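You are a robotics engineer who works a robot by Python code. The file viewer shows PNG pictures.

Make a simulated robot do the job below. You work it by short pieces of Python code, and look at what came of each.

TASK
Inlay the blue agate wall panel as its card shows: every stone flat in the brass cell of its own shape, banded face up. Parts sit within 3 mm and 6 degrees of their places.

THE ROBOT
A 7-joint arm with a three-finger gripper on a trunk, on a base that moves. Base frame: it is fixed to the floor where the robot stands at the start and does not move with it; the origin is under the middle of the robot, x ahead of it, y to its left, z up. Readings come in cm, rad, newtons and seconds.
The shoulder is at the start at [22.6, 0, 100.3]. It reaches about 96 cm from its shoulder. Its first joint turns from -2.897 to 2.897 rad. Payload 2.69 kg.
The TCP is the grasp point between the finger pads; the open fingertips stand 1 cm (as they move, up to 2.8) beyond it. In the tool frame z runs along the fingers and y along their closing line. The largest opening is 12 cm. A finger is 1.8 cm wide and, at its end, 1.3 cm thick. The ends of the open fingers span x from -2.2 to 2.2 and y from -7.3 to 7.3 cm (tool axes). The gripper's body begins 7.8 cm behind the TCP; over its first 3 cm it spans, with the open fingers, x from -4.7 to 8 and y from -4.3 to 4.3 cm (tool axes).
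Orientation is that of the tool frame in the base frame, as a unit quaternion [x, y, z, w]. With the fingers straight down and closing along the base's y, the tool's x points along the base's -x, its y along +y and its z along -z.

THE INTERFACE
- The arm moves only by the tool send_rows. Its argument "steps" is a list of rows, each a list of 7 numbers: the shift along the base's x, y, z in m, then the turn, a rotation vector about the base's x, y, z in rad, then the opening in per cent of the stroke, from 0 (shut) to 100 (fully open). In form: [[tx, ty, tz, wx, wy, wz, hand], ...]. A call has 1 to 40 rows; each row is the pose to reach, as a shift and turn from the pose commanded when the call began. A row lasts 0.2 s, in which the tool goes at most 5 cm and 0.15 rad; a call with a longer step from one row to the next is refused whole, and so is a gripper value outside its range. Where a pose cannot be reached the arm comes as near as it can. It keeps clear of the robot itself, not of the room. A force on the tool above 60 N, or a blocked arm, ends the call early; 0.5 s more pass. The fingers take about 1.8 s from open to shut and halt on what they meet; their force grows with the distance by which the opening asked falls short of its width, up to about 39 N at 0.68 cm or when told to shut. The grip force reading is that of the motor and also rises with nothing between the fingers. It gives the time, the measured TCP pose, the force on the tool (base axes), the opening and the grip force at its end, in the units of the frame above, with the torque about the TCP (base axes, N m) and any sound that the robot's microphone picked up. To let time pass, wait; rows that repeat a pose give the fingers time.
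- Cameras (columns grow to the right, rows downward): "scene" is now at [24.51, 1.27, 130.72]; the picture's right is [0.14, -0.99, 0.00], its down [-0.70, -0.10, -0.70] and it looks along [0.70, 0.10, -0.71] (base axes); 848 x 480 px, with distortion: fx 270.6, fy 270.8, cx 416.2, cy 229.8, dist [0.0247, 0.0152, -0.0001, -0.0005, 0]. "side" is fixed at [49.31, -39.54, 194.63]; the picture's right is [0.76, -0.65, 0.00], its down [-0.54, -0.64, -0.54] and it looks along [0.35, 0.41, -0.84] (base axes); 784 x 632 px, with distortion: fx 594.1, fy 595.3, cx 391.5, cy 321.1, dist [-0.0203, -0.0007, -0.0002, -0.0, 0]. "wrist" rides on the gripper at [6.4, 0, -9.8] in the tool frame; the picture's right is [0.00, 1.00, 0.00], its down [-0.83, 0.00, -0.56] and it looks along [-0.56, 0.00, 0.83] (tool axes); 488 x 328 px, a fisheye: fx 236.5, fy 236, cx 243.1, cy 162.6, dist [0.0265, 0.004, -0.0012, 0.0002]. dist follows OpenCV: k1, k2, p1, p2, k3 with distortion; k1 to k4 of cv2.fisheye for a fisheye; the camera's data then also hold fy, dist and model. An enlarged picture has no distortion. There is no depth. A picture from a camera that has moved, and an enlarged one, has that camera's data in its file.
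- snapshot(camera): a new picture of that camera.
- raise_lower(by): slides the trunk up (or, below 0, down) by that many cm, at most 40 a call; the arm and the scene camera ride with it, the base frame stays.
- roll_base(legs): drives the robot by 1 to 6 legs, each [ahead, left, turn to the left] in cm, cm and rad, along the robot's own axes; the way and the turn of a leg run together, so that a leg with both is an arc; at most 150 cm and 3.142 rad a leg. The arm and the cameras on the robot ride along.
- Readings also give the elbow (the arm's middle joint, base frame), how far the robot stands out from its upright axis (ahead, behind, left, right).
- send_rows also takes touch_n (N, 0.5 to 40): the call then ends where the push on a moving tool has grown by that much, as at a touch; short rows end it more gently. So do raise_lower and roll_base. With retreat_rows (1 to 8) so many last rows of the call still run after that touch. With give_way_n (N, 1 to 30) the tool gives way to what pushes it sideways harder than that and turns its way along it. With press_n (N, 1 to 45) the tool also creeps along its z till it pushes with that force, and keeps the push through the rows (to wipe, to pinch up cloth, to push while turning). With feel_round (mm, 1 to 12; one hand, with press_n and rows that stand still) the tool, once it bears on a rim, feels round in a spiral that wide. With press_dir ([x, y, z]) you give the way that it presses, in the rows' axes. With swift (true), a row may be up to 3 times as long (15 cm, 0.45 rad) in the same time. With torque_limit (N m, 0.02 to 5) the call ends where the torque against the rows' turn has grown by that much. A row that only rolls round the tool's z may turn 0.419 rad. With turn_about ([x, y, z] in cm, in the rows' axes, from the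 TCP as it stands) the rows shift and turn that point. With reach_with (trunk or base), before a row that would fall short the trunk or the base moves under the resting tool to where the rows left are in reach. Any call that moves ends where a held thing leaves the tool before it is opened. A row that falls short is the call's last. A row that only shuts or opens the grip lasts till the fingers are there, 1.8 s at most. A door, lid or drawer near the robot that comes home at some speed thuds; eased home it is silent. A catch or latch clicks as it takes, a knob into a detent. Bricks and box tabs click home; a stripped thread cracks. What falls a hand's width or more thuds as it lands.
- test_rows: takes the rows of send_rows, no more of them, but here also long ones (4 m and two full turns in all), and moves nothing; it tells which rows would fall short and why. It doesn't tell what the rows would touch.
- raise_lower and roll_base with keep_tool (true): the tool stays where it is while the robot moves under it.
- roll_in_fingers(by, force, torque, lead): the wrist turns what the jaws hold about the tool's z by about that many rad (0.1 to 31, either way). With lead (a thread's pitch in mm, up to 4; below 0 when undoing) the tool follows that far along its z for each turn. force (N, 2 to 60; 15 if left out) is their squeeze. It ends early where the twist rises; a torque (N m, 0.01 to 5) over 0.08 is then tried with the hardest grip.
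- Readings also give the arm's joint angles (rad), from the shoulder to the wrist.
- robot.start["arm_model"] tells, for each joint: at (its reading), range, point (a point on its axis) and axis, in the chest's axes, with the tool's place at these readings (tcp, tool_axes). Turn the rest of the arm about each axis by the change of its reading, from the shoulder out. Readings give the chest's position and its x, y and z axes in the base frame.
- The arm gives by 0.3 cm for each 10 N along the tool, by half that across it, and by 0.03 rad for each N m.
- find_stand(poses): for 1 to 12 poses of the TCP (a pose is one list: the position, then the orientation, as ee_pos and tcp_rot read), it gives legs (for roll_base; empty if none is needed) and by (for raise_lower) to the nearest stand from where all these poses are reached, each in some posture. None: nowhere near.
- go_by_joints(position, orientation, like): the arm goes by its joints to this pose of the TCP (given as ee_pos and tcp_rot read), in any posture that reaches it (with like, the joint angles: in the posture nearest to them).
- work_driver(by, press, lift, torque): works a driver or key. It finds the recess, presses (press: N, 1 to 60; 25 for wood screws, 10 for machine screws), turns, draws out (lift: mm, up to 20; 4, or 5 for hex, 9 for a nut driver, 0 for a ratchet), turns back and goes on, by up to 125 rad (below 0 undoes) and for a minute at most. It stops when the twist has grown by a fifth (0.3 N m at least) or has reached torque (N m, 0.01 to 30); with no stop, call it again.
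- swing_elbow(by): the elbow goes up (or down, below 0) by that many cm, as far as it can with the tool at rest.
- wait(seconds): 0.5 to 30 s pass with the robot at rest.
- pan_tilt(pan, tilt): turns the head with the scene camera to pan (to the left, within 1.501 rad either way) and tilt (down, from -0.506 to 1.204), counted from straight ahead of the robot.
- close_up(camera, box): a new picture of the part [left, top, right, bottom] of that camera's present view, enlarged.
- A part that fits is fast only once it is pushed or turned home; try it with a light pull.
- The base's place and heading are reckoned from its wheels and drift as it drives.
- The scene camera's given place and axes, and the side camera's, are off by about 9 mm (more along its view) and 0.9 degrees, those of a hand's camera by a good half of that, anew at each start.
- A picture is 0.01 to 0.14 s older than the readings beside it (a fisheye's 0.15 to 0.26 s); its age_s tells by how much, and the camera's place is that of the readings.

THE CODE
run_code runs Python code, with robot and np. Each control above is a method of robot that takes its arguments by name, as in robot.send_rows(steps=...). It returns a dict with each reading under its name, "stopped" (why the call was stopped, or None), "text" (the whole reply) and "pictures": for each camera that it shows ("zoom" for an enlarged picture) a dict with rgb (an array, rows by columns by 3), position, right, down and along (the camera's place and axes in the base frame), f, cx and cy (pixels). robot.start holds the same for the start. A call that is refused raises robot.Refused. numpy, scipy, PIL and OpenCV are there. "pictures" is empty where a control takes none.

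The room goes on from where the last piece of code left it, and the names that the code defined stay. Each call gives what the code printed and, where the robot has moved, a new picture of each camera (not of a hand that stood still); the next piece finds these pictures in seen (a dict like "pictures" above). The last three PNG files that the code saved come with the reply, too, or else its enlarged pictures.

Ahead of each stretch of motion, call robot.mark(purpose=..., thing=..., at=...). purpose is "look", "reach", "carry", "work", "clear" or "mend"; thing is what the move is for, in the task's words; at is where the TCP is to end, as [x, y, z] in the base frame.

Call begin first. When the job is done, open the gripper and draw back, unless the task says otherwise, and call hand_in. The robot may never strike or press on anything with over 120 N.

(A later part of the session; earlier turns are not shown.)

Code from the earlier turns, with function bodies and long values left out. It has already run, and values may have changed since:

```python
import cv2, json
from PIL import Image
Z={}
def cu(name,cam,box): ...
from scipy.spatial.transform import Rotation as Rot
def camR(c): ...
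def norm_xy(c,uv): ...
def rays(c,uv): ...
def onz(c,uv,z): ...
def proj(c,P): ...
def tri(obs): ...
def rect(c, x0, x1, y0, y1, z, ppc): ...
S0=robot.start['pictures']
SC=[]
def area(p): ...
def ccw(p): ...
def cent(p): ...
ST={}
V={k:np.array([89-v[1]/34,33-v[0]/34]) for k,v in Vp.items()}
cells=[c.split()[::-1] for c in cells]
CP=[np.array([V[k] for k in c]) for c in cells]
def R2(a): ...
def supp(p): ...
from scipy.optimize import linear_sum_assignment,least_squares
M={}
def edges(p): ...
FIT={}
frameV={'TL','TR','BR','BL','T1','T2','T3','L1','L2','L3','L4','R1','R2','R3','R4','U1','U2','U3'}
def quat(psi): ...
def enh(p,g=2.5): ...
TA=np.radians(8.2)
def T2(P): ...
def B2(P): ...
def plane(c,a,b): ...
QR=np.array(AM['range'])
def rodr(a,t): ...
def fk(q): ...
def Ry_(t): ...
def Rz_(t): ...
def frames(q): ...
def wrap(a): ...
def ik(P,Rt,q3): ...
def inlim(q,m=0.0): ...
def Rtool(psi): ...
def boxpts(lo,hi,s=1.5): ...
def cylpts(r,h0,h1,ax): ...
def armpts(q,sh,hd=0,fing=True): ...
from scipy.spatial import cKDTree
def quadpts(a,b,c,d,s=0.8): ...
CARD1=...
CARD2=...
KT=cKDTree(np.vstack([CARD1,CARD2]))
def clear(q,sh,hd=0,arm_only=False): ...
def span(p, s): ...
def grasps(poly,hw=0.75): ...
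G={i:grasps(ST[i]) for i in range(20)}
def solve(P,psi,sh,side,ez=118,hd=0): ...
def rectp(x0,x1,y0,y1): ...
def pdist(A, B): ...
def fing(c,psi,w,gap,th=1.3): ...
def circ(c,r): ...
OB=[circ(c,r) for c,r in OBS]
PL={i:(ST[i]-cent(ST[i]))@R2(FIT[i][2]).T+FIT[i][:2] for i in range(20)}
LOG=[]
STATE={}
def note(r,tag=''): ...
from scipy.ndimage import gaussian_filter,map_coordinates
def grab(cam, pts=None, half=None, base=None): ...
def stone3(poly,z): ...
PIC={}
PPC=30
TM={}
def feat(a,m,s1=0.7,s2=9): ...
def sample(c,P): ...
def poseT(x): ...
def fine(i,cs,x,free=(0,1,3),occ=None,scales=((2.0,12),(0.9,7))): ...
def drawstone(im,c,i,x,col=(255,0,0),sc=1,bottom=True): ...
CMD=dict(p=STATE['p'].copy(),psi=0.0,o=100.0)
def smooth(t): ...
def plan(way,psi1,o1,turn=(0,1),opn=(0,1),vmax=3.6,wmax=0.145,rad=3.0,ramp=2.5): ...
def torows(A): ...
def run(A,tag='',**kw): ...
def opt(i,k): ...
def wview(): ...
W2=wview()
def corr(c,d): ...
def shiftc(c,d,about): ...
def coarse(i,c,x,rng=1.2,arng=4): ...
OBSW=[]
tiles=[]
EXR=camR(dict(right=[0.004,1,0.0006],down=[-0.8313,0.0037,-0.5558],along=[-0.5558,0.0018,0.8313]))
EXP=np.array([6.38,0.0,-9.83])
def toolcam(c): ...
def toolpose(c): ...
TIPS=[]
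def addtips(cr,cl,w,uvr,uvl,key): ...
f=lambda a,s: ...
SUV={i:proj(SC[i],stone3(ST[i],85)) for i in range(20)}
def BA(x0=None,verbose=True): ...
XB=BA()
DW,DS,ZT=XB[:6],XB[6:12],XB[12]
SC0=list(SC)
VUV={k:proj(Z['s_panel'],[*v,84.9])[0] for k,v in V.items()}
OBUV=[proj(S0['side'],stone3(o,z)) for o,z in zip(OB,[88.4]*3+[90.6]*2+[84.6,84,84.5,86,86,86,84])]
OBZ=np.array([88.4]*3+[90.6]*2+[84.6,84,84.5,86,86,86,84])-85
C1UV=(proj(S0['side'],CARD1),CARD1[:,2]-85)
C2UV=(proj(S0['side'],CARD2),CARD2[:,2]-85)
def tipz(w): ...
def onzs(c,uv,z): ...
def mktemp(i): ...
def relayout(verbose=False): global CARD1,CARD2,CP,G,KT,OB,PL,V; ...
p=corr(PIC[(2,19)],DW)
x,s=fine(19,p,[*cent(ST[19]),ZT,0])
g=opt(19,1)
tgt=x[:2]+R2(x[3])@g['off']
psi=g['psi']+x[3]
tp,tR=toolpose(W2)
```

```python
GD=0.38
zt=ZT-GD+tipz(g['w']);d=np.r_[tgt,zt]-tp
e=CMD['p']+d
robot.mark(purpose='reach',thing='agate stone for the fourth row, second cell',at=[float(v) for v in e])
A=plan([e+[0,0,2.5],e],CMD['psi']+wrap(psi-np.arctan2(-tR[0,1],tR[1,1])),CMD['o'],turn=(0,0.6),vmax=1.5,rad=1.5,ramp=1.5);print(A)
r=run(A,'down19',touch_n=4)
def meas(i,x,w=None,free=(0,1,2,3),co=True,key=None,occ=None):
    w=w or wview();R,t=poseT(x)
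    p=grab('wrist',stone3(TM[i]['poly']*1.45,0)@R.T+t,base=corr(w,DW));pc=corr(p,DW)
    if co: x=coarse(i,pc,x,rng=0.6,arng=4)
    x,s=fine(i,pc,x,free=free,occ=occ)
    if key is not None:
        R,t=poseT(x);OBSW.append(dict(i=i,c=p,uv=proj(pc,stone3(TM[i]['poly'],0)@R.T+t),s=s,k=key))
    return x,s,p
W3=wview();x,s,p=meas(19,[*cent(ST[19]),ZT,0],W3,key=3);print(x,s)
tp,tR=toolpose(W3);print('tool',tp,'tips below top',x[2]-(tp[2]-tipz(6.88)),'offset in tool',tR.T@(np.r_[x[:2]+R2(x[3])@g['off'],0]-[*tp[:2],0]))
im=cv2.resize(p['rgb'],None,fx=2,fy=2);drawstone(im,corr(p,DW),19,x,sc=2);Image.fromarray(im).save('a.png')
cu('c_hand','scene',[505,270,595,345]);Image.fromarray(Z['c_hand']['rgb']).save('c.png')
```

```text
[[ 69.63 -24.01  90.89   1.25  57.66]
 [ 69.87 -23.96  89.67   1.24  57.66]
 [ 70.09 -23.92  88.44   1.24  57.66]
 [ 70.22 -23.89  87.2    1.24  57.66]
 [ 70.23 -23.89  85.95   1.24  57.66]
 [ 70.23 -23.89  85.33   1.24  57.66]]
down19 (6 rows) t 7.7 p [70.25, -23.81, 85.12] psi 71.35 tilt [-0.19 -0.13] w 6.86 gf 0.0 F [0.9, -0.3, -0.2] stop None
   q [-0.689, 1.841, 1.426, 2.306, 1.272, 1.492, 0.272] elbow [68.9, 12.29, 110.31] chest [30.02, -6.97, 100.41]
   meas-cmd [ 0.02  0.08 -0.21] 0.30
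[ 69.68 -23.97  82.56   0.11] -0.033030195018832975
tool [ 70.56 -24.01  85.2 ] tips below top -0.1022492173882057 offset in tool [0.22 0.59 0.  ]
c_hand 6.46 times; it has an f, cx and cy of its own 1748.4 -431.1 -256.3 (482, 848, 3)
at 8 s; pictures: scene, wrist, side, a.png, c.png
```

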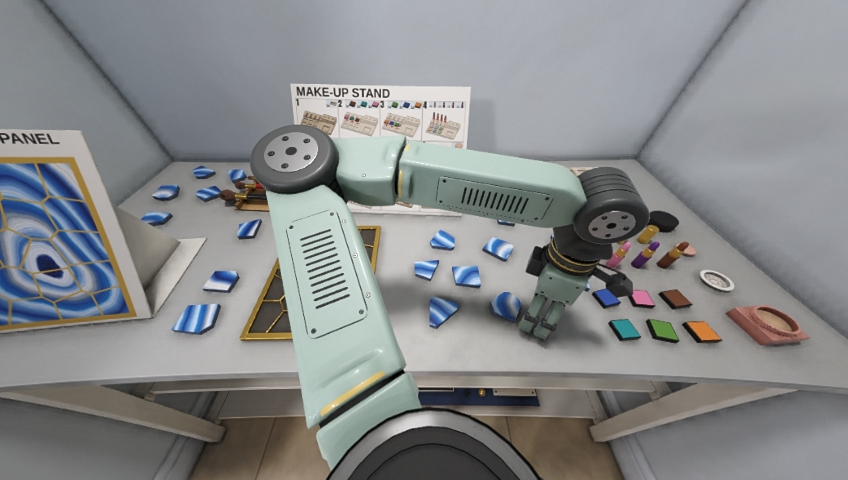

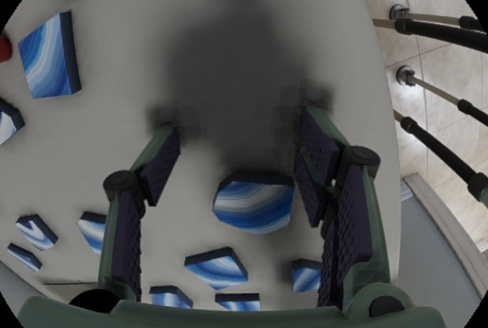

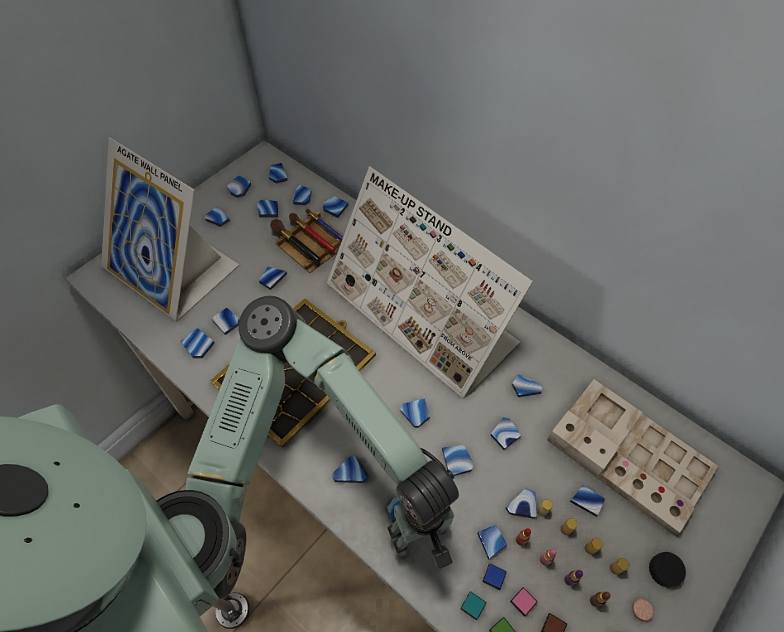

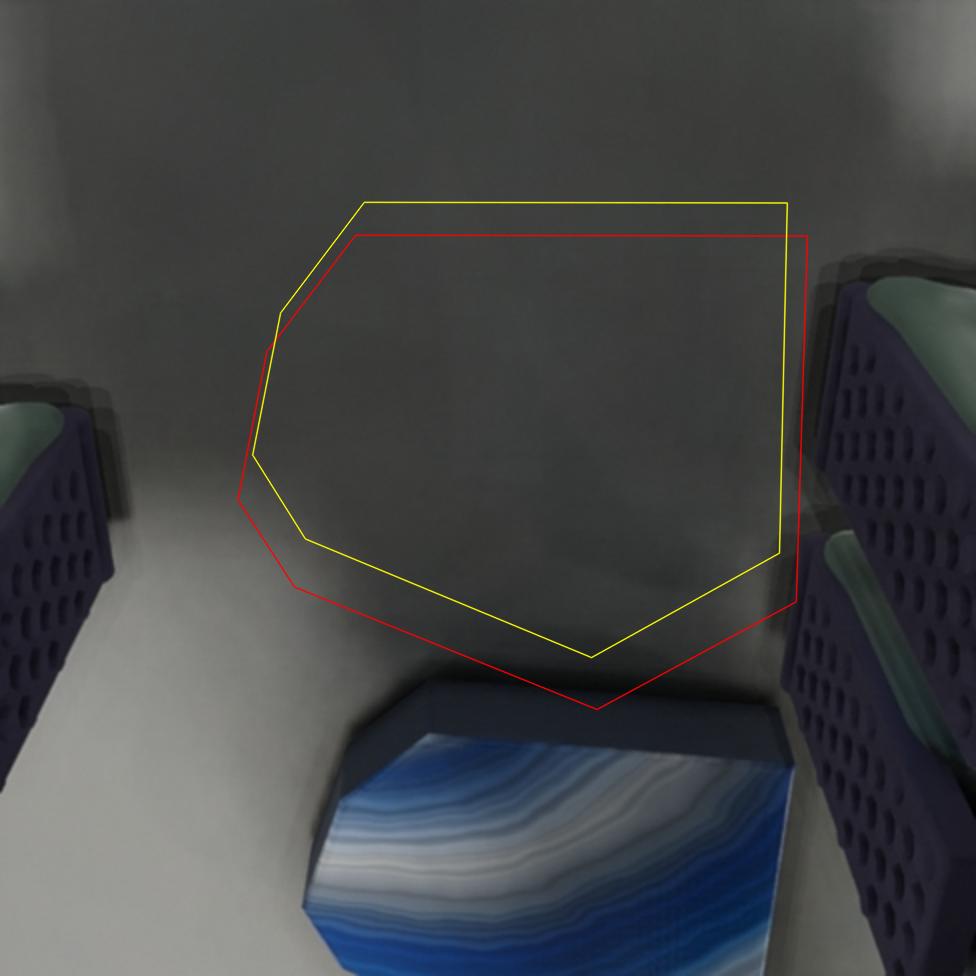

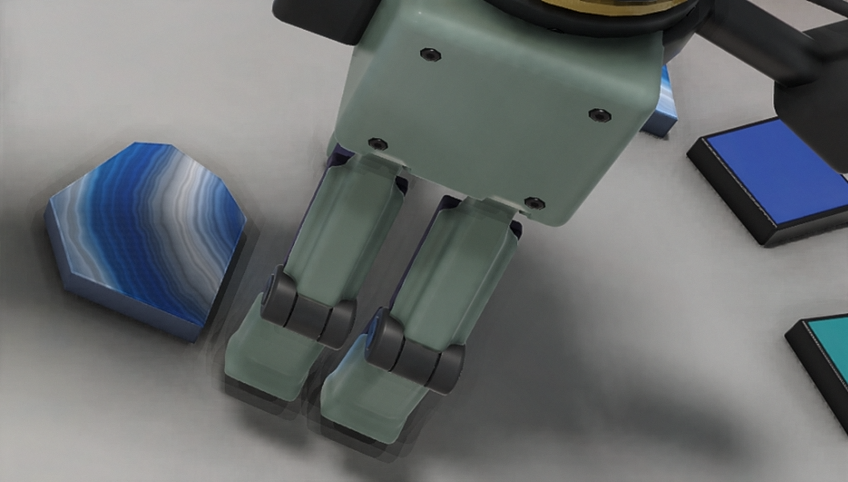

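```python
OBSW=[o for o in OBSW if o['k']!=3]
print(r['tcp_rot'],np.degrees(np.arctan2(-tR[0,1],tR[1,1])),np.degrees(tR[:2,2]))
tp2,tR2=toolpose(W2);print(np.degrees(np.arctan2(-tR2[0,1],tR2[1,1])),np.degrees(tR2[:2,2]))
c=corr(W3,DW);P=onz(c,(254,207),ZT)[0];print(P)
p=grab('wrist',stone3(TM[19]['poly']*1.5+P[:2],ZT),base=c);pc=corr(p,DW)
x=coarse(19,pc,[*P,0],rng=1.2,arng=20);x,s=fine(19,pc,x,free=(0,1,2,3));print(x,s,np.degrees(x[3]));X19=x
im=cv2.resize(p['rgb'],None,fx=1.5,fy=1.5);drawstone(im,pc,19,x,sc=1.5);Image.fromarray(im).save('a.png')
print('poly in tool',(stone3(TM[19]['poly'],0)@poseT(x)[0].T+x[:3]-tp)@tR)
for i in(18,11):
    y,s,p=meas(i,[*cent(ST[i]),ZT,0],W3,key=3);print(i,y[:3]-[*cent(ST[i]),ZT],np.degrees(y[3]),s)
a=robot.snapshot(camera='side')['pictures']['side']['rgb'].astype(int);b=S0['side']['rgb'].astype(int)
Image.fromarray(np.clip(np.abs(a-b)*3,0,255).astype(np.uint8)).save('b.png')
```

```text
[-0.583, 0.812, 0.0, -0.002] 71.26281808739854 [-0.09 -0.17]
71.31854707433818 [-0.19 -0.12]
[ 71.12 -19.    82.94]
[ 71.11 -18.65  82.89   0.03] 0.7955913919975196 1.7797714674016714
poly in tool [[-8.2   1.66  2.28]
 [-6.94  3.76  2.29]
 [-3.09  3.66  2.3 ]
 [-2.8  -0.34  2.3 ]
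 [-3.83 -1.3   2.29]
 [-5.36 -1.83  2.29]
 [-6.41 -1.42  2.28]]
18 [ 0.13 -0.08 -0.02] -0.01285796165598977 0.979282032706858
11 [ 0.14 -0.06 -0.03] 0.09542562425244643 0.972149187118892
at 8 s; pictures: a.png, b.png
```

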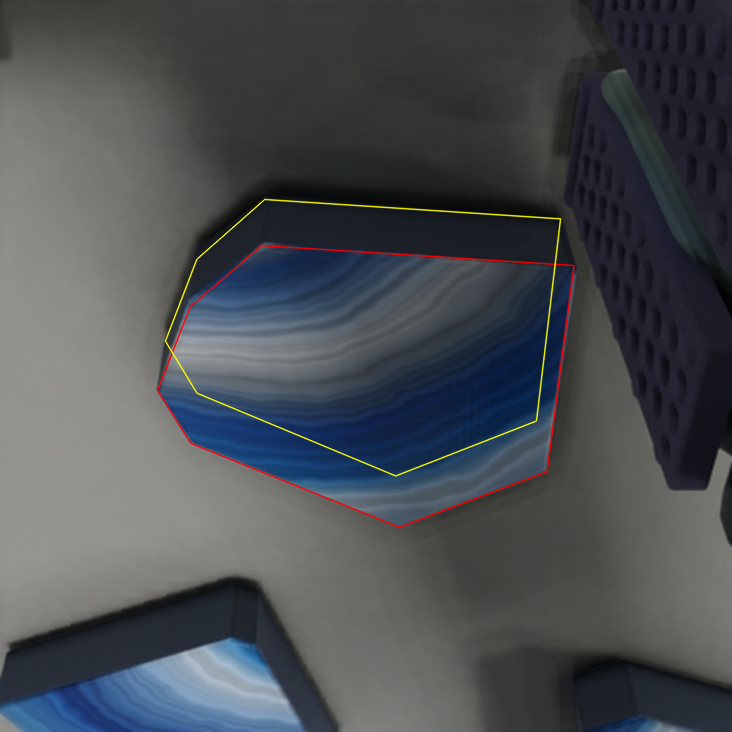

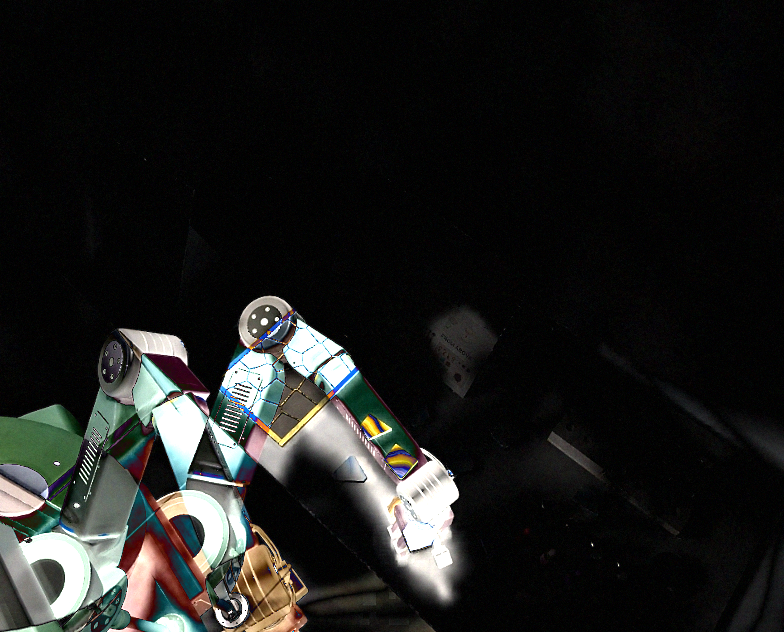

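```python
x=X19;tgt=x[:2]+R2(x[3])@g['off'];psi=g['psi']+x[3]
d=np.r_[tgt,x[2]-GD+tipz(g['w'])]-tp;dt=tR.T@d;print(dt,np.degrees(wrap(psi-np.arctan2(-tR[0,1],tR[1,1]))))
e=CMD['p']+d
robot.mark(purpose='mend',thing='agate stone for the fourth row, second cell',at=[float(v) for v in e])
A=plan([CMD['p']+tR@[0,dt[1]-0.1,0],e],CMD['psi']+wrap(psi-np.arctan2(-tR[0,1],tR[1,1])),CMD['o'],turn=(0.2,0.9),vmax=1.5,rad=0.4,ramp=2.5);print(A)
r=run(A,'slide19')
W4=wview();y,s,p=meas(19,x,W4);tp,tR=toolpose(W4);print(y,s)
off=tR.T@(np.r_[y[:2]+R2(y[3])@g['off'],y[2]]-tp);print('grip centre in tool',off)
if s>0.6 and np.abs(off[:2]).max()<0.35:
    o=(g['w']-0.3)/12*100
    r=run([[*CMD['p'],CMD['psi'],o]],'close19');CMD['o']=o
    W5=wview();y,s,p=meas(19,y,W5);tp,tR=toolpose(W5);print(y,s,'grip centre in tool',tR.T@(np.r_[y[:2]+R2(y[3])@g['off'],y[2]]-tp))
im=cv2.resize(np.clip(p['rgb']*1.6,0,255).astype(np.uint8),None,fx=2,fy=2);drawstone(im,corr(p,DW),19,y,sc=2);Image.fromarray(im).save('a.png')
cu('c_hand','scene',[470,265,560,345]);Image.fromarray(Z['c_hand']['rgb']).save('c.png')
```

```text
[-5.25  0.94 -0.03] 1.527327011760467
[[ 69.77 -23.73  85.33   1.24  57.66]
 [ 69.69 -22.83  85.33   1.24  57.66]
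 [ 70.13 -21.42  85.33   1.25  57.66]
 [ 70.58 -20.02  85.34   1.26  57.66]
 [ 70.88 -19.08  85.34   1.27  57.66]
 [ 71.03 -18.61  85.34   1.27  57.66]]
slide19 (6 rows) t 9.4 p [71.13, -18.65, 85.21] psi 72.59 tilt [-0.14  0.18] w 6.86 gf 0.0 F [0.4, 0.2, -0.6] stop None
   q [-0.859, 1.819, 1.403, 2.349, 1.276, 1.515, 0.372] elbow [65.29, 16.99, 110.06] chest [30.02, -6.98, 100.41]
   meas-cmd [ 0.1  -0.04 -0.13] 0.01
[ 70.85 -18.68  83.06   0.03] 0.7871039856663953
grip centre in tool [ 0.08 -0.01  2.24]
close19 (1 rows) t 9.9 p [71.13, -18.63, 85.21] psi 72.59 tilt [-0.14  0.18] w 5.57 gf 11.7 F [0.2, 0.2, -0.7] stop None
   q [-0.859, 1.819, 1.403, 2.349, 1.276, 1.515, 0.372] elbow [65.29, 16.99, 110.06] chest [30.02, -6.97, 100.41]
   meas-cmd [ 0.1  -0.02 -0.13] 0.01
[ 70.86 -18.65  83.06   0.03] 0.7803347603614395 grip centre in tool [ 0.07 -0.02  2.24]
c_hand 6.06 times; it has an f, cx and cy of its own 1639.4 -170.3 -211.7 (482, 848, 3)
at 10 s; pictures: scene, wrist, side, a.png, c.png
```

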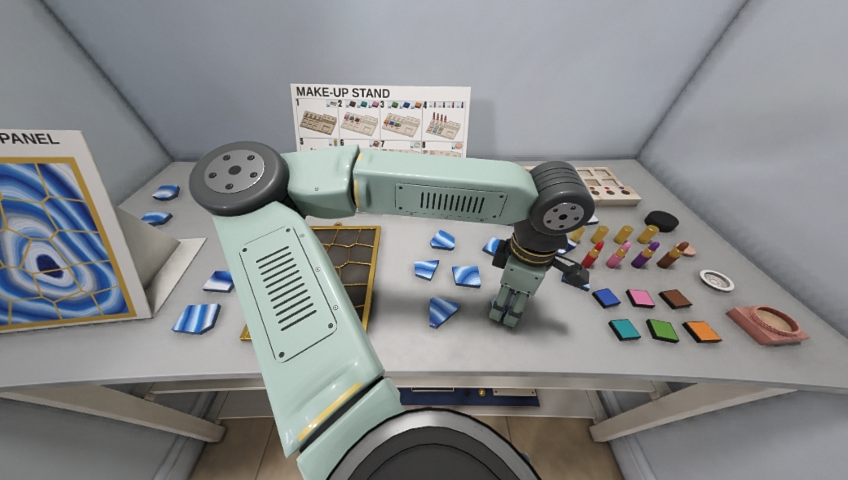

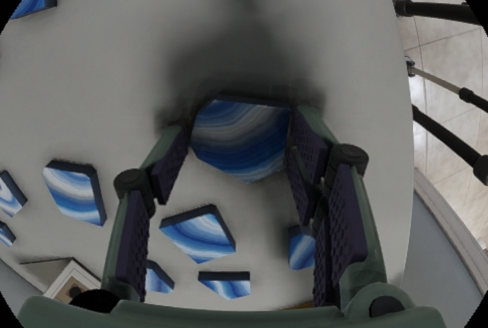

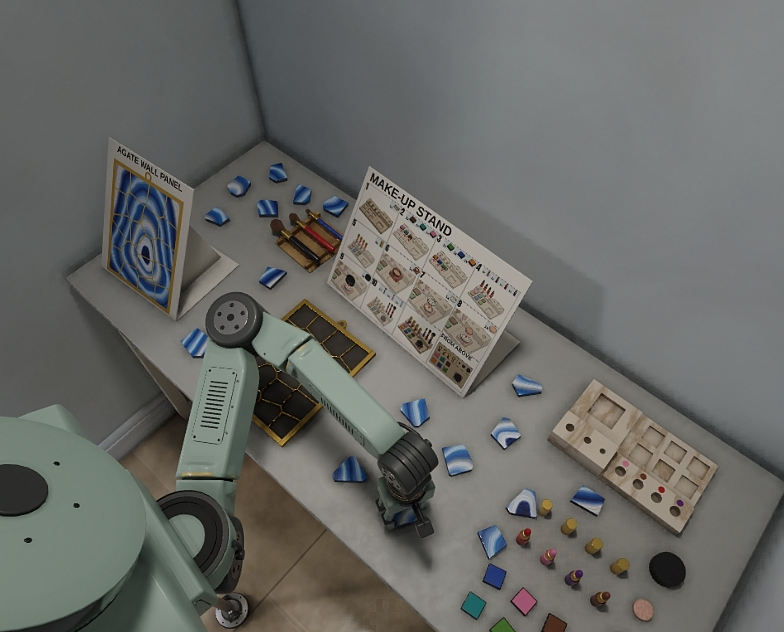

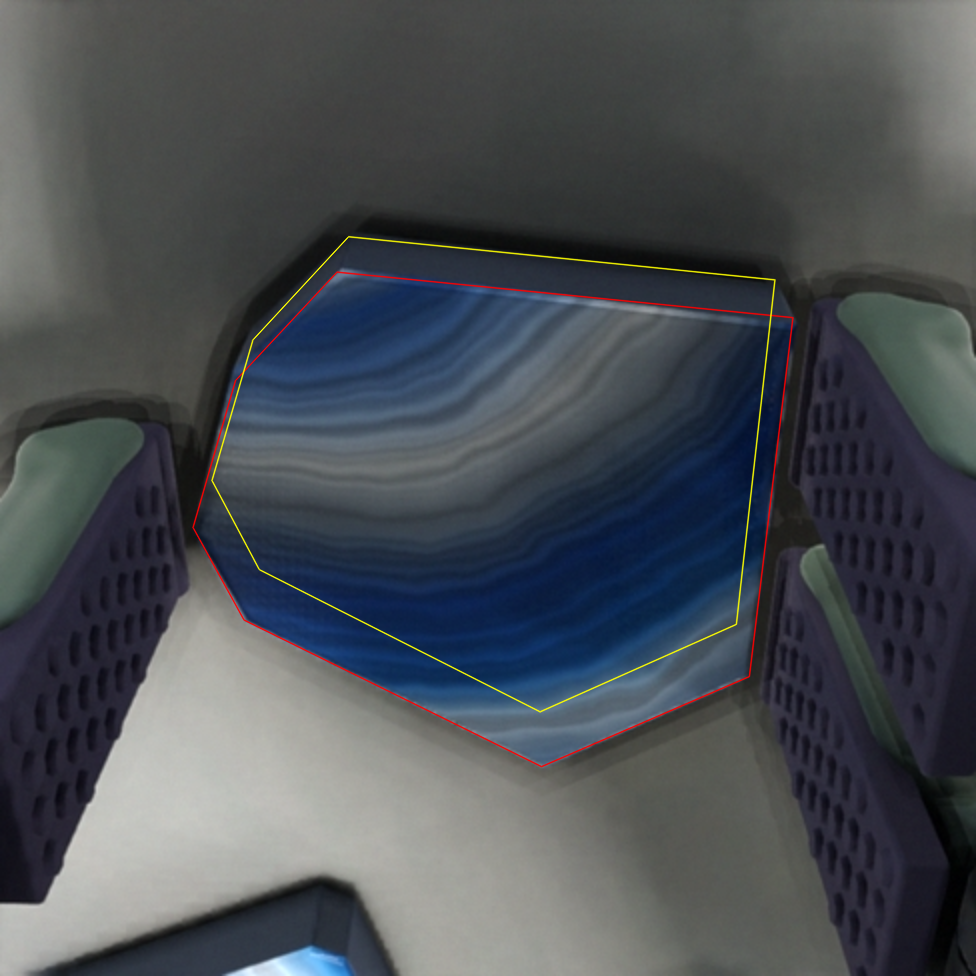

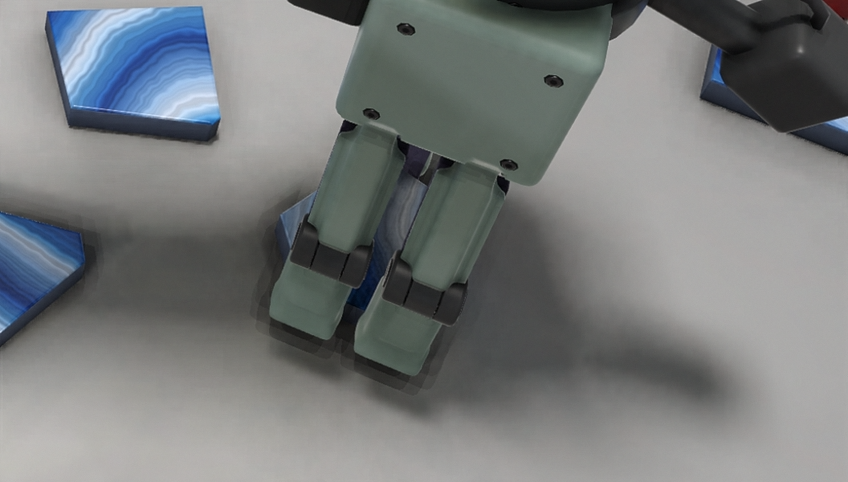

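```python
rr=robot.snapshot(camera='wrist');print(rr['text'],rr['pictures']['wrist']['age_s'],p['age_s'],W4['age_s'],W5['age_s'])
W6=wview();y,s,p=meas(19,y,W6,co=False);print(y,s,p['age_s'])
im=cv2.resize(np.clip(p['rgb']*2.0,0,255).astype(np.uint8),None,fx=2,fy=2);Image.fromarray(im).save('a.png')
```

```text
taken 0.192 0.192 0.206 0.192
[ 70.86 -18.65  83.07   0.03] 0.7785318196862732 0.192
at 10 s; pictures: a.png
```

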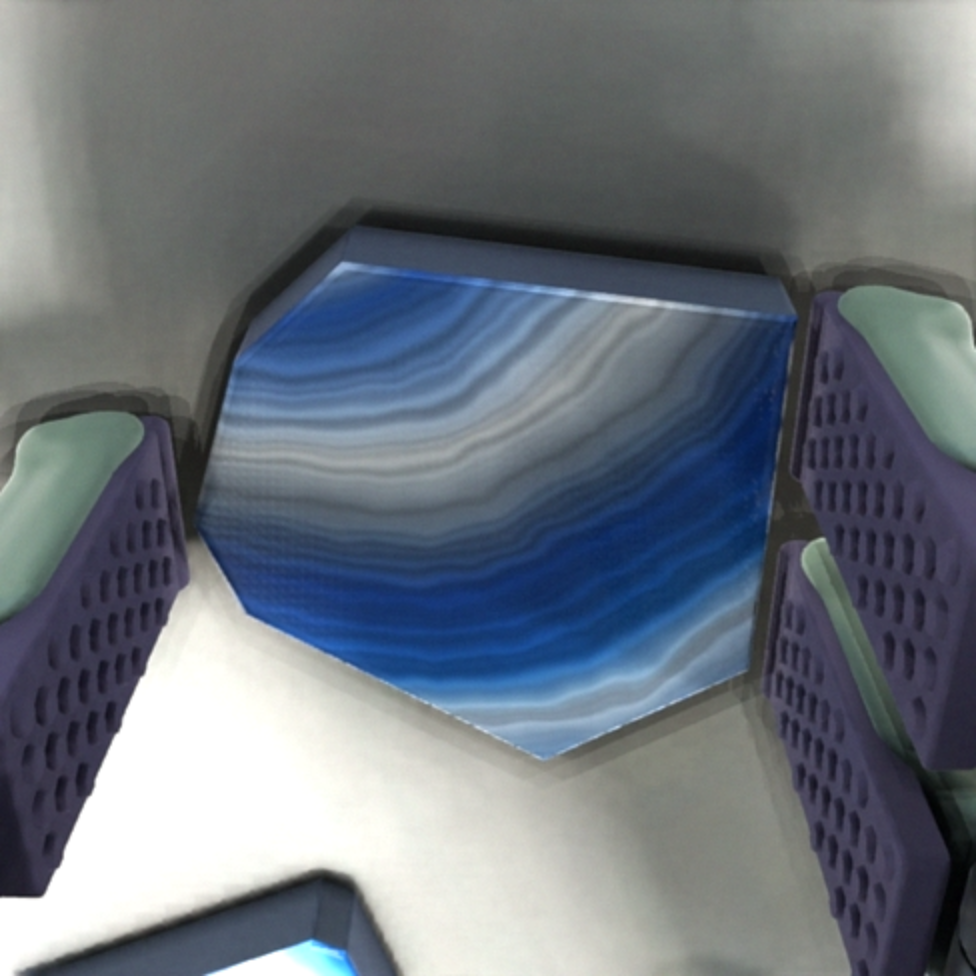

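```python
def jac(q):
    P,R,pts,axs,_=fk(q);return P-[10,0,0],R,np.vstack([np.cross(axs,P-pts).T/100,axs.T])
def simq(q,A,start,sh,hd=0,Wt=np.ones(7),sub=3):
    q=np.array(q,float);out=[];prev=np.r_[start];Wi=np.diag(1/np.asarray(Wt,float))
    for a in A:
        for t in np.arange(1,sub+1)/sub:
            b=prev+(a[:4]-prev)*t;Pt=Rz_(-hd)@(b[:3]-sh);Rt=Rtool(b[3]-hd)
            for it in range(3):
                P,R,J=jac(q);e=np.r_[(Pt-P)/100,Rot.from_matrix(Rt@R.T).as_rotvec()]
                Wl=Wi.copy()
                for rep in range(3):
                    dq=Wl@J.T@np.linalg.solve(J@Wl@J.T+1e-7*np.eye(6),e);bad=((q+dq>QR[:,1])|(q+dq<QR[:,0]))&(np.diag(Wl)>1e-4)
                    if not bad.any(): break
                    Wl[bad,bad]=1e-5
                q=q+dq
        prev=a[:4];out.append(q.copy())
    return np.array(out)
def shoulder(r=None):
    r=r or STATE['r'];hd=r['robot x, y, heading'][2];return np.array(r['chest position'])+Rz_(hd)@[10,0,0],hd
sh,hd=shoulder()
for k in range(1,4):
    st=np.r_[LOG[k-1]['cmd']['p'],LOG[k-1]['cmd']['psi']] if 'cmd' in LOG[k-1] else np.r_[LOG[0]['ee_pos'],0]
    print(simq(LOG[k-1]['joint angles'],LOG[k]['A'],st,sh,hd)[-1],LOG[k]['joint angles'])
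def check(A):
    sh,hd=shoulder();Q=simq(STATE['r']['joint angles'],A,np.r_[CMD['p'],CMD['psi']],sh,hd)
    cl=np.array([clear(q,sh,hd) for q in Q]);lim=np.minimum(Q-QR[:,0],QR[:,1]-Q).min(0)
    print('   pred q',Q[-1],'elbow',Rz_(hd)@frames(Q[-1])[1]+sh,'min card %.1f wall %.1f'%tuple(cl.min(0)),'limits',lim,'|',robot.test_rows(steps=[[float(x) for x in a] for a in torows(A)])['text'])
    return cl.min(0)
rot=wrap(FIT[19][2]);cq=FIT[19][:2]+R2(rot)@g['off'];z0=CMD['p'][2]
A=plan([CMD['p']+[0,0,4.5],[*cq,z0+5],[*cq,z0+2.6]],g['psi']+rot,CMD['o'],turn=(2,-2),rad=2);print(A);check(A)
```

```text
[-0.76  2.14  1.35  2.26  0.99  1.36  0.4 ] [-0.702, 1.904, 1.271, 2.262, 1.124, 1.576, 0.283]
[-0.68  1.84  1.43  2.31  1.27  1.49  0.27] [-0.689, 1.841, 1.426, 2.306, 1.272, 1.492, 0.272]
[-0.86  1.82  1.4   2.35  1.27  1.52  0.37] [-0.859, 1.819, 1.403, 2.349, 1.276, 1.515, 0.372]
[[ 71.03 -18.61  86.52   1.27  43.71]
 [ 71.   -18.29  88.82   1.27  43.71]
 [ 70.68 -15.02  89.88   1.29  43.71]
 [ 70.34 -11.49  89.93   1.34  43.71]
 [ 70.01  -7.96  89.97   1.39  43.71]
 [ 69.67  -4.43  90.02   1.44  43.71]
 [ 69.33  -0.9   90.06   1.49  43.71]
 [ 68.99   2.63  90.1    1.54  43.71]
 [ 68.66   6.16  90.15   1.59  43.71]
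 [ 68.32   9.69  90.19   1.64  43.71]
 [ 67.98  13.22  90.23   1.69  43.71]
 [ 67.64  16.76  90.28   1.74  43.71]
 [ 67.3   20.29  90.31   1.77  43.71]
 [ 67.14  22.01  89.12   1.77  43.71]
 [ 67.14  22.01  87.94   1.77  43.71]]
   pred q [-1.86  1.58  1.26  2.13  1.4   1.83  1.09] elbow [ 32.92  28.49 101.72] min card 20.9 wall 39.2 limits [1.   0.31 1.2  0.16 1.46 0.16 1.92] | every row is in reach
at 10 s; pictures: scene, wrist, side
```

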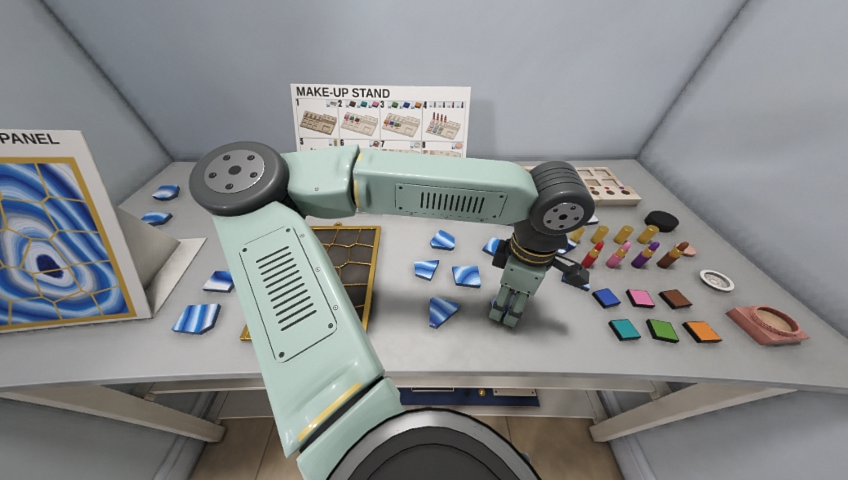

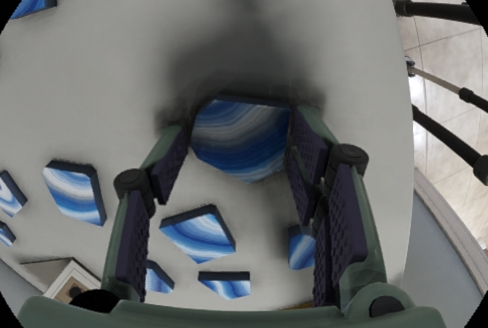

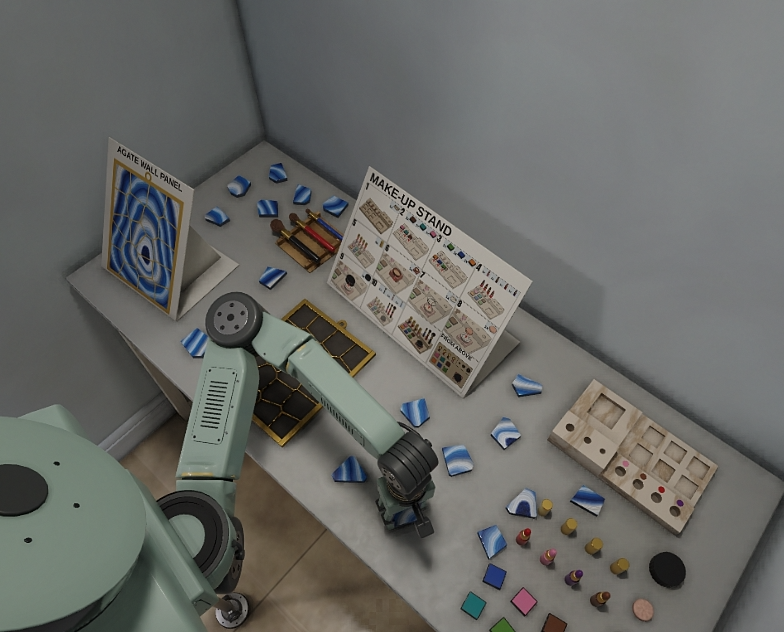

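```python
A=np.vstack([[*(CMD['p']+[0,0,0.15]),CMD['psi'],CMD['o']],A])
robot.mark(purpose='carry',thing='agate stone for the fourth row, second cell',at=[float(cq[0]),float(cq[1]),float(z0+0.4)])
r=run(A,'carry19')
W7=wview();tp,tR=toolpose(W7)
def inhand_pred(i,g,tp,tR,dz=2.26):
    psi=np.arctan2(-tR[0,1],tR[1,1]);a=psi-g['psi'];P=tp+tR@[0,0,dz];return np.r_[P[:2]-R2(a)@g['off'],P[2],a]
y,s,p=meas(19,inhand_pred(19,g,tp,tR),W7);print(y,s,'grip centre in tool',tR.T@(np.r_[y[:2]+R2(y[3])@g['off'],y[2]]-tp),p['age_s'])
RIBS=sorted({tuple(sorted((c[k],c[(k+1)%len(c)]))) for c in cells for k in range(len(c)) if not(c[k] in frameV and c[(k+1)%len(c)] in frameV)})
def drawpanel(im,c,z,sc=1,T=None,col=(0,255,0)):
    for a,b in RIBS+[('TL','TR'),('TR','BR'),('BR','BL'),('BL','TL')]:
        P=stone3(np.linspace(V[a],V[b],8),z)
        if T is not None: P=T(P)
        if ((P-c['position'])@c['along']).min()<1: continue
        uv=(proj(c,P)+0.5)*sc-0.5;cv2.polylines(im,[(uv*16).round().astype(np.int32)],False,col,1,cv2.LINE_AA,4)
pw=grab('wrist',stone3(cq+circ(0,7.5),ZT),base=corr(W7,DW))
for nm,q in(('a.png',p),('b.png',pw)):
    im=cv2.resize(np.clip(q['rgb']*1.8,0,255).astype(np.uint8),None,fx=2,fy=2);drawstone(im,corr(q,DW),19,y,sc=2);drawpanel(im,corr(q,DW),ZT-0.1,2);Image.fromarray(im).save(nm)
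```

```text
carry19 (16 rows) t 13.5 p [67.29, 22.04, 87.87] psi 101.12 tilt [ 0.03 -0.32] w 5.57 gf 11.6 F [0.0, 0.1, -0.7] stop None
   q [-1.906, 1.751, 1.356, 2.117, 1.3, 1.656, 1.134] elbow [31.53, 27.45, 107.61] chest [30.0, -6.85, 100.23]
   meas-cmd [ 0.15  0.03 -0.07] -0.16
[67.08 21.9  85.65  0.53] 0.6817964160722912 grip centre in tool [ 0.03 -0.05  2.28] 0.187
at 13 s; pictures: scene, wrist, side, a.png, b.png
```

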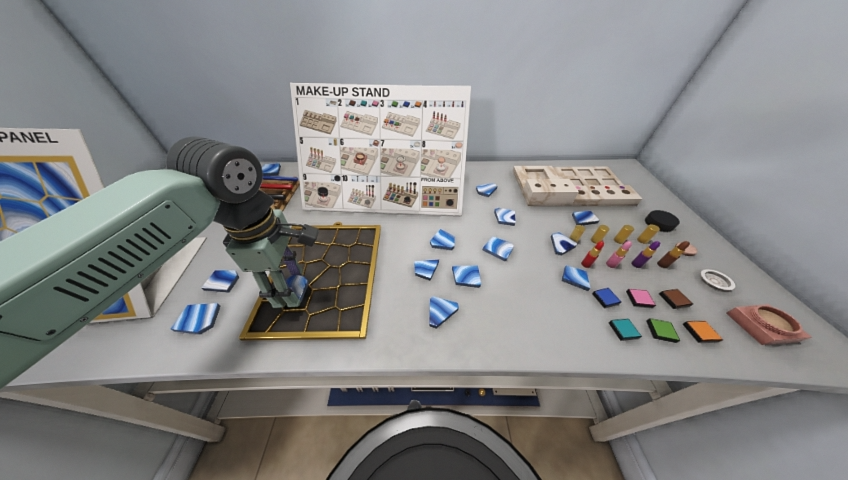

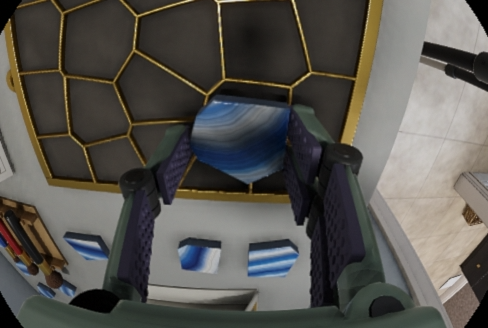

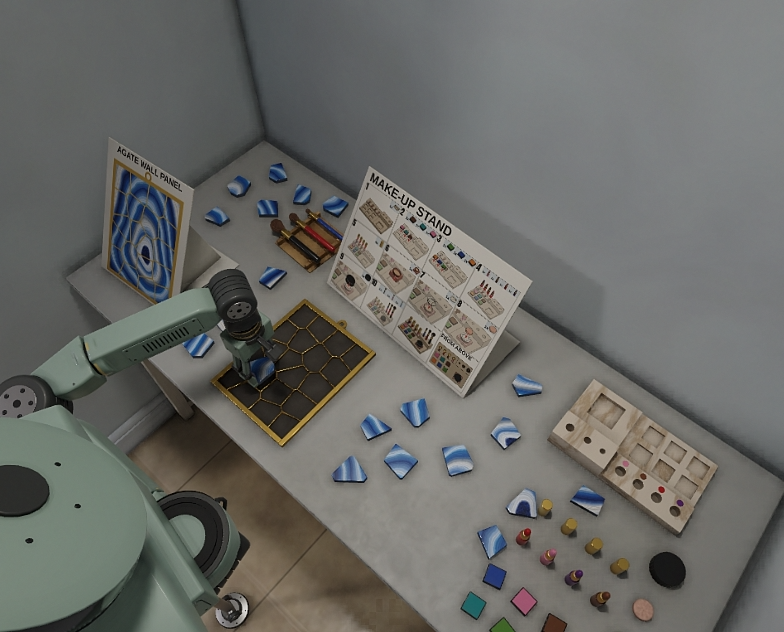

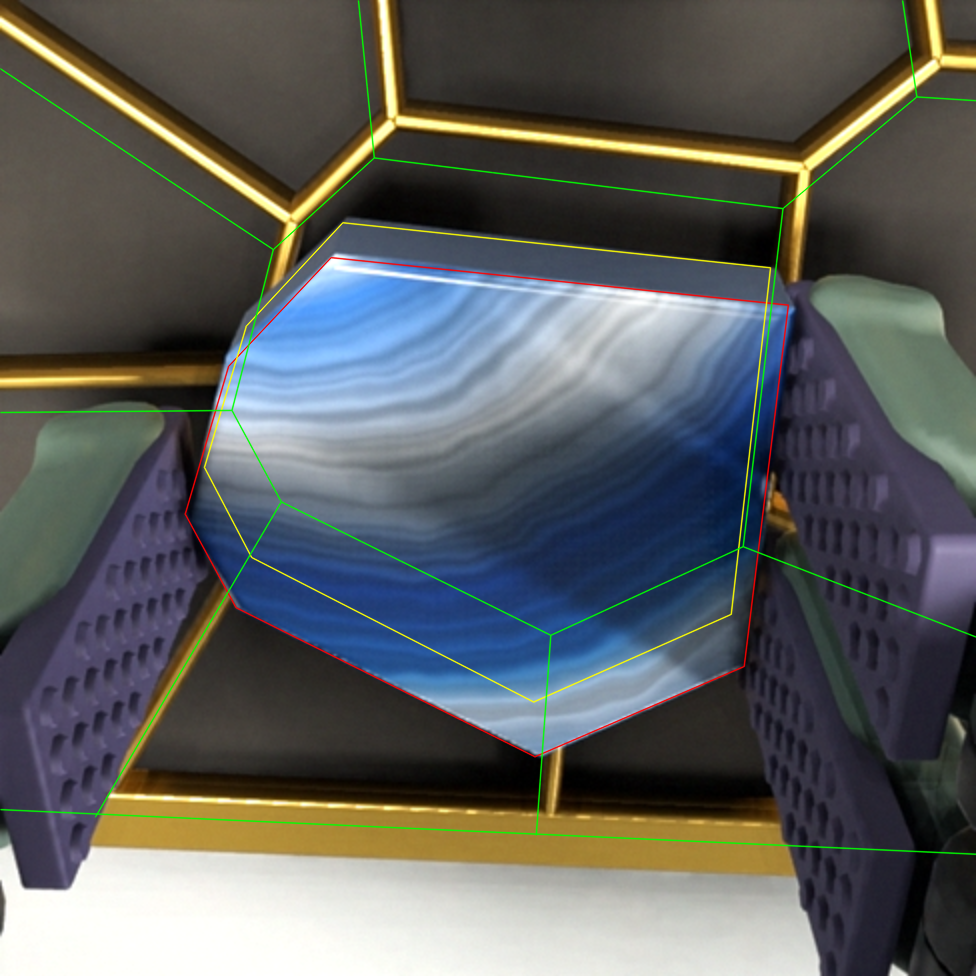

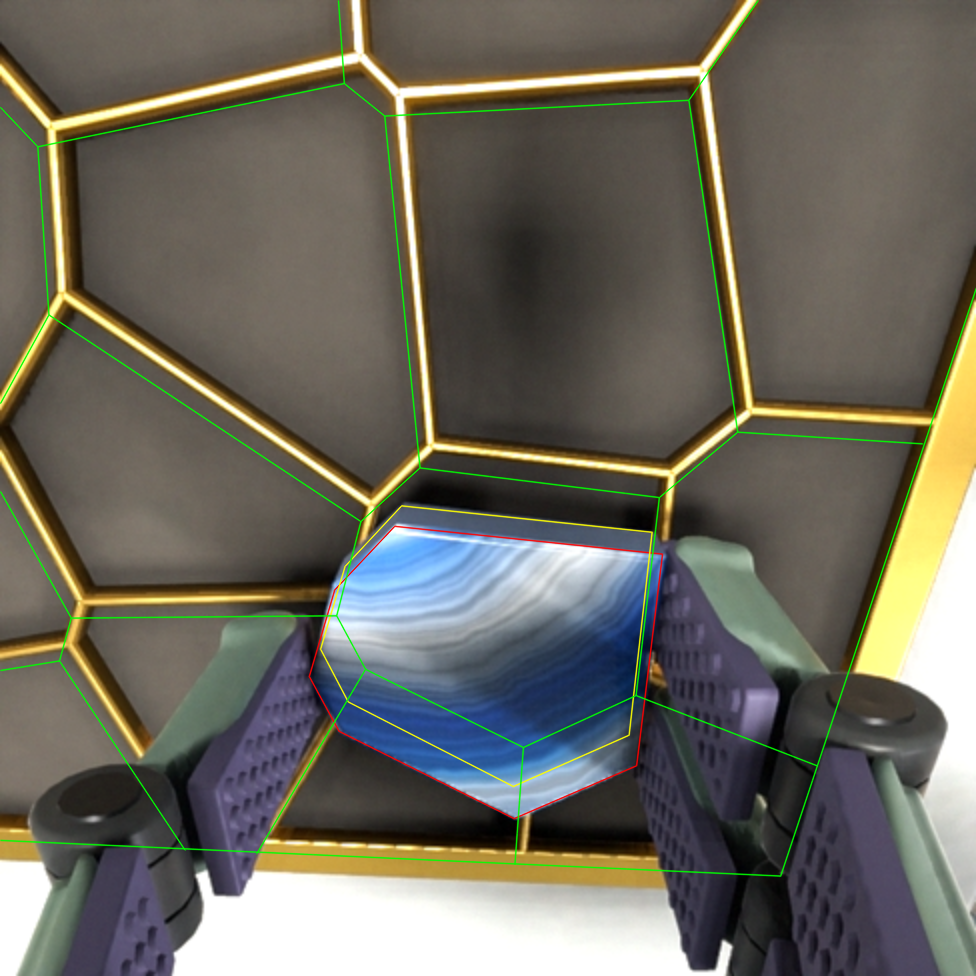

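```python
PLACED={}   # stone -> pose in the panel model's frame
ZR=ZT-0.1   # height of the rib beads in the model
PC=np.r_[np.mean([V[k] for k in('TL','TR','BL','BR')],0),ZR]
def ptrans(P,d): return (P-PC)@Rot.from_rotvec(d[3:6]).as_matrix().T+PC+d[:3]
def pinv_(P,d): return (P-PC-d[:3])@Rot.from_rotvec(d[3:6]).as_matrix()+PC
def hull(im,c,P,val=1):
    if ((P-c['position'])@c['along']).min()<0.5: return
    cv2.fillConvexPoly(im,cv2.convexHull(np.clip(proj(c,P),-5000,5000).round().astype(np.int32)),val)
def box8(x0,x1,y0,y1,z0,z1): return np.array([[x,y,z] for x in(x0,x1) for y in(y0,y1) for z in(z0,z1)],float)
def handmask(craw,w,held=None):
    m=np.zeros(craw['rgb'].shape[:2],np.uint8);c=corr(toolcam(craw),DW);tz=tipz(w);h=w/2
    for b in(box8(-2.3,2.3,h-.15,h+1.5,tz-3,tz+.1),box8(-2.4,2.4,h-.15,h+2.2,tz-4.8,tz-2.8),box8(-2.4,2.4,min(h,2.2)-.1,h+2.2,-7,tz-4),box8(-1,1,-h-1.5,-h+.15,tz-3,tz+.1),box8(-1.2,1.2,-h-2.2,-h+.15,tz-4.8,tz-2.8),box8(-1.2,1.2,-h-2.2,-min(h,2.2)+.1,-7,tz-4),box8(-4,2.5,-5,5,-8,-7)):
        hull(m,c,b)
    if held is not None:
        i,x=held;R,t=poseT(x);hull(m,corr(craw,DW),np.vstack([stone3(TM[i]['poly']*1.04,z) for z in(0,-1)])@R.T+t)
    return m
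def ribobs(c,mask,d,rng,fn=None):
    m=np.zeros(c['rgb'].shape[:2],np.uint8) if mask is None else mask.copy()
    for i,x in PLACED.items():
        R,t=poseT(x);hull(m,c,ptrans(np.vstack([stone3(TM[i]['poly'],z) for z in(0,-.5)])@R.T+t,d))
    H,W=m.shape;out=[];offs=np.arange(-rng-.15,rng+.151,0.01);img=c['rgb'].astype(np.float32)
    for a,b in RIBS:
        A,B=V[a],V[b];L=np.linalg.norm(B-A)
        if L<0.9: continue
        t=(B-A)/L;n=np.array([t[1],-t[0]]);k=max(1,int((L-0.6)/0.6))
        for u in (np.linspace(0.5,L-0.5,k) if k>1 else [L/2]):
            P0=ptrans(np.array([[*(A+t*u+n*o),ZR] for o in(-.09,0,.09)]),d)
            if ((P0-c['position'])@c['along']).min()<1: continue
            uv=proj(c,P0).round().astype(int)
            if (uv<3).any() or (uv[:,0]>W-4).any() or (uv[:,1]>H-4).any() or m[uv[:,1],uv[:,0]].any(): continue
            P=A+t*(u+np.linspace(-.18,.18,7))[:,None,None]+n*offs[None,:,None];P=ptrans(np.c_[P.reshape(-1,2),np.full(7*len(offs),ZR)],d)
            uv=proj(c,P).astype(np.float32);pr=cv2.remap(img,uv[:,0].reshape(7,-1),uv[:,1].reshape(7,-1),cv2.INTER_LINEAR).mean(0)
            f=np.sqrt(pr[:,0]+3)-0.6*np.sqrt(pr[:,2]+3);f=np.where(pr[:,0]>pr[:,2]*1.05,f,np.minimum(f,np.percentile(f,15)))
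            j=np.argmax(gaussian_filter(f,4)[12:-12])+12;lo=np.percentile(f,15);pk=f[max(0,j-6):j+7].max()
            if pk-lo<1.2 or pr[j,0]<pr[j,2]*1.2: continue
            hm=lo+0.5*(pk-lo);l=j;r_=j
            while l>0 and f[l]>hm: l-=1
            while r_<len(f)-1 and f[r_]>hm: r_+=1
            if l==0 or r_==len(f)-1 or not 7<=r_-l<=45: continue
            o=(offs[l]+offs[r_])/2
            out.append((a,b,proj(c,ptrans(np.array([[*(A+t*u+n*o),ZR]]),d))[0],(r_-l)*0.01))
    return out
def ribres(c,ob,d,VV=None):
    VV=VV or V
    dr=rays(c,np.array([o[2] for o in ob]));Q=Rot.from_rotvec(d[3:6]).as_matrix();dr=dr@Q;o_=pinv_(c['position'][None],d)[0]
    P=o_+dr*((ZR-o_[2])/dr[:,2])[:,None];A=np.array([VV[o[0]] for o in ob]);B=np.array([VV[o[1]] for o in ob]);t=B-A;t/=np.linalg.norm(t,axis=1)[:,None];n=np.c_[t[:,1],-t[:,0]]
    return ((P[:,:2]-A)*n).sum(1)/np.sqrt(1+((dr[:,:2]*n).sum(1)/dr[:,2])**2)
def fitpanel(cms,d0,sig=(1,1,.5,.003,.003,.02),rngs=(0.7,0.3,0.15)):
    d=np.array(d0,float)
    for rng in rngs:
        obs=[(c,ribobs(c,m,d,rng)) for c,m in cms];obs=[(c,o) for c,o in obs if o]
        o=least_squares(lambda d:np.r_[np.concatenate([ribres(c,ob,d) for c,ob in obs])/0.03,(d-d0)/sig],d,loss='cauchy',f_scale=2.5 if rng>0.2 else 1.5,x_scale=[1,1,1,.1,.1,.1]);d=o.x
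    e=np.concatenate([ribres(c,ob,d) for c,ob in obs]);sd=np.sqrt(np.diag(np.linalg.inv(o.jac.T@o.jac)))
    return d,obs,e,sd
def wristset(w,centres,held,wd,rad=6):
    out=[]
    for cxy in centres:
        uv=proj(corr(w,DW),stone3(cxy+circ(0,rad),ZR))
        q=grab('wrist',stone3(cxy+circ(0,rad),ZR),base=corr(w,DW));out.append((corr(q,DW),handmask(q,wd,held),q))
    return out
ex=np.array([np.cos(TA),np.sin(TA)]);ey=np.array([-ex[1],ex[0]])
WS=wristset(W7,[PC[:2]+a*ex+b*ey for a in(-8,0,8) for b in(-5,5)],(19,y),5.57)
d7,obs7,e,sd=fitpanel([(c,m) for c,m,q in WS],np.array([0,-.4,0,0,0,0.]));print(d7[:3],np.degrees(d7[3:]),len(e),e.std(),sd)
sideobs=[]
ds_,sideobs,e,sd=fitpanel([(corr(Z[n],DS),None) for n in('s_p1','s_p2','s_panel')],np.zeros(6),sig=(1,1,.001,1e-4,1e-4,.02),rngs=(0.2,));print(ds_[:3],np.degrees(ds_[3:]),len(e),e.std())
tiles=[]
for c,ob in obs7:
    im=np.clip(c['rgb']*1.5,0,255).astype(np.uint8);drawpanel(im,c,ZR,1,lambda P:ptrans(P,d7))
    for o in ob: cv2.circle(im,tuple(o[2].round().astype(int)),2,(255,0,0),-1)
    tiles.append(im)
while len(tiles)<6: tiles.append(0*tiles[0])
Image.fromarray(np.vstack([np.hstack(tiles[:3]),np.hstack(tiles[3:])])).save('a.png')
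```

```text
[-0.13 -0.32 -0.28] [ 0.32 -0.03  0.23] 324 0.020203485797170254 [0.   0.   0.01 0.   0.   0.  ]
[-0.    0.02  0.  ] [-0.   -0.    0.04] 506 0.020690295007851765
at 13 s; pictures: a.png
```

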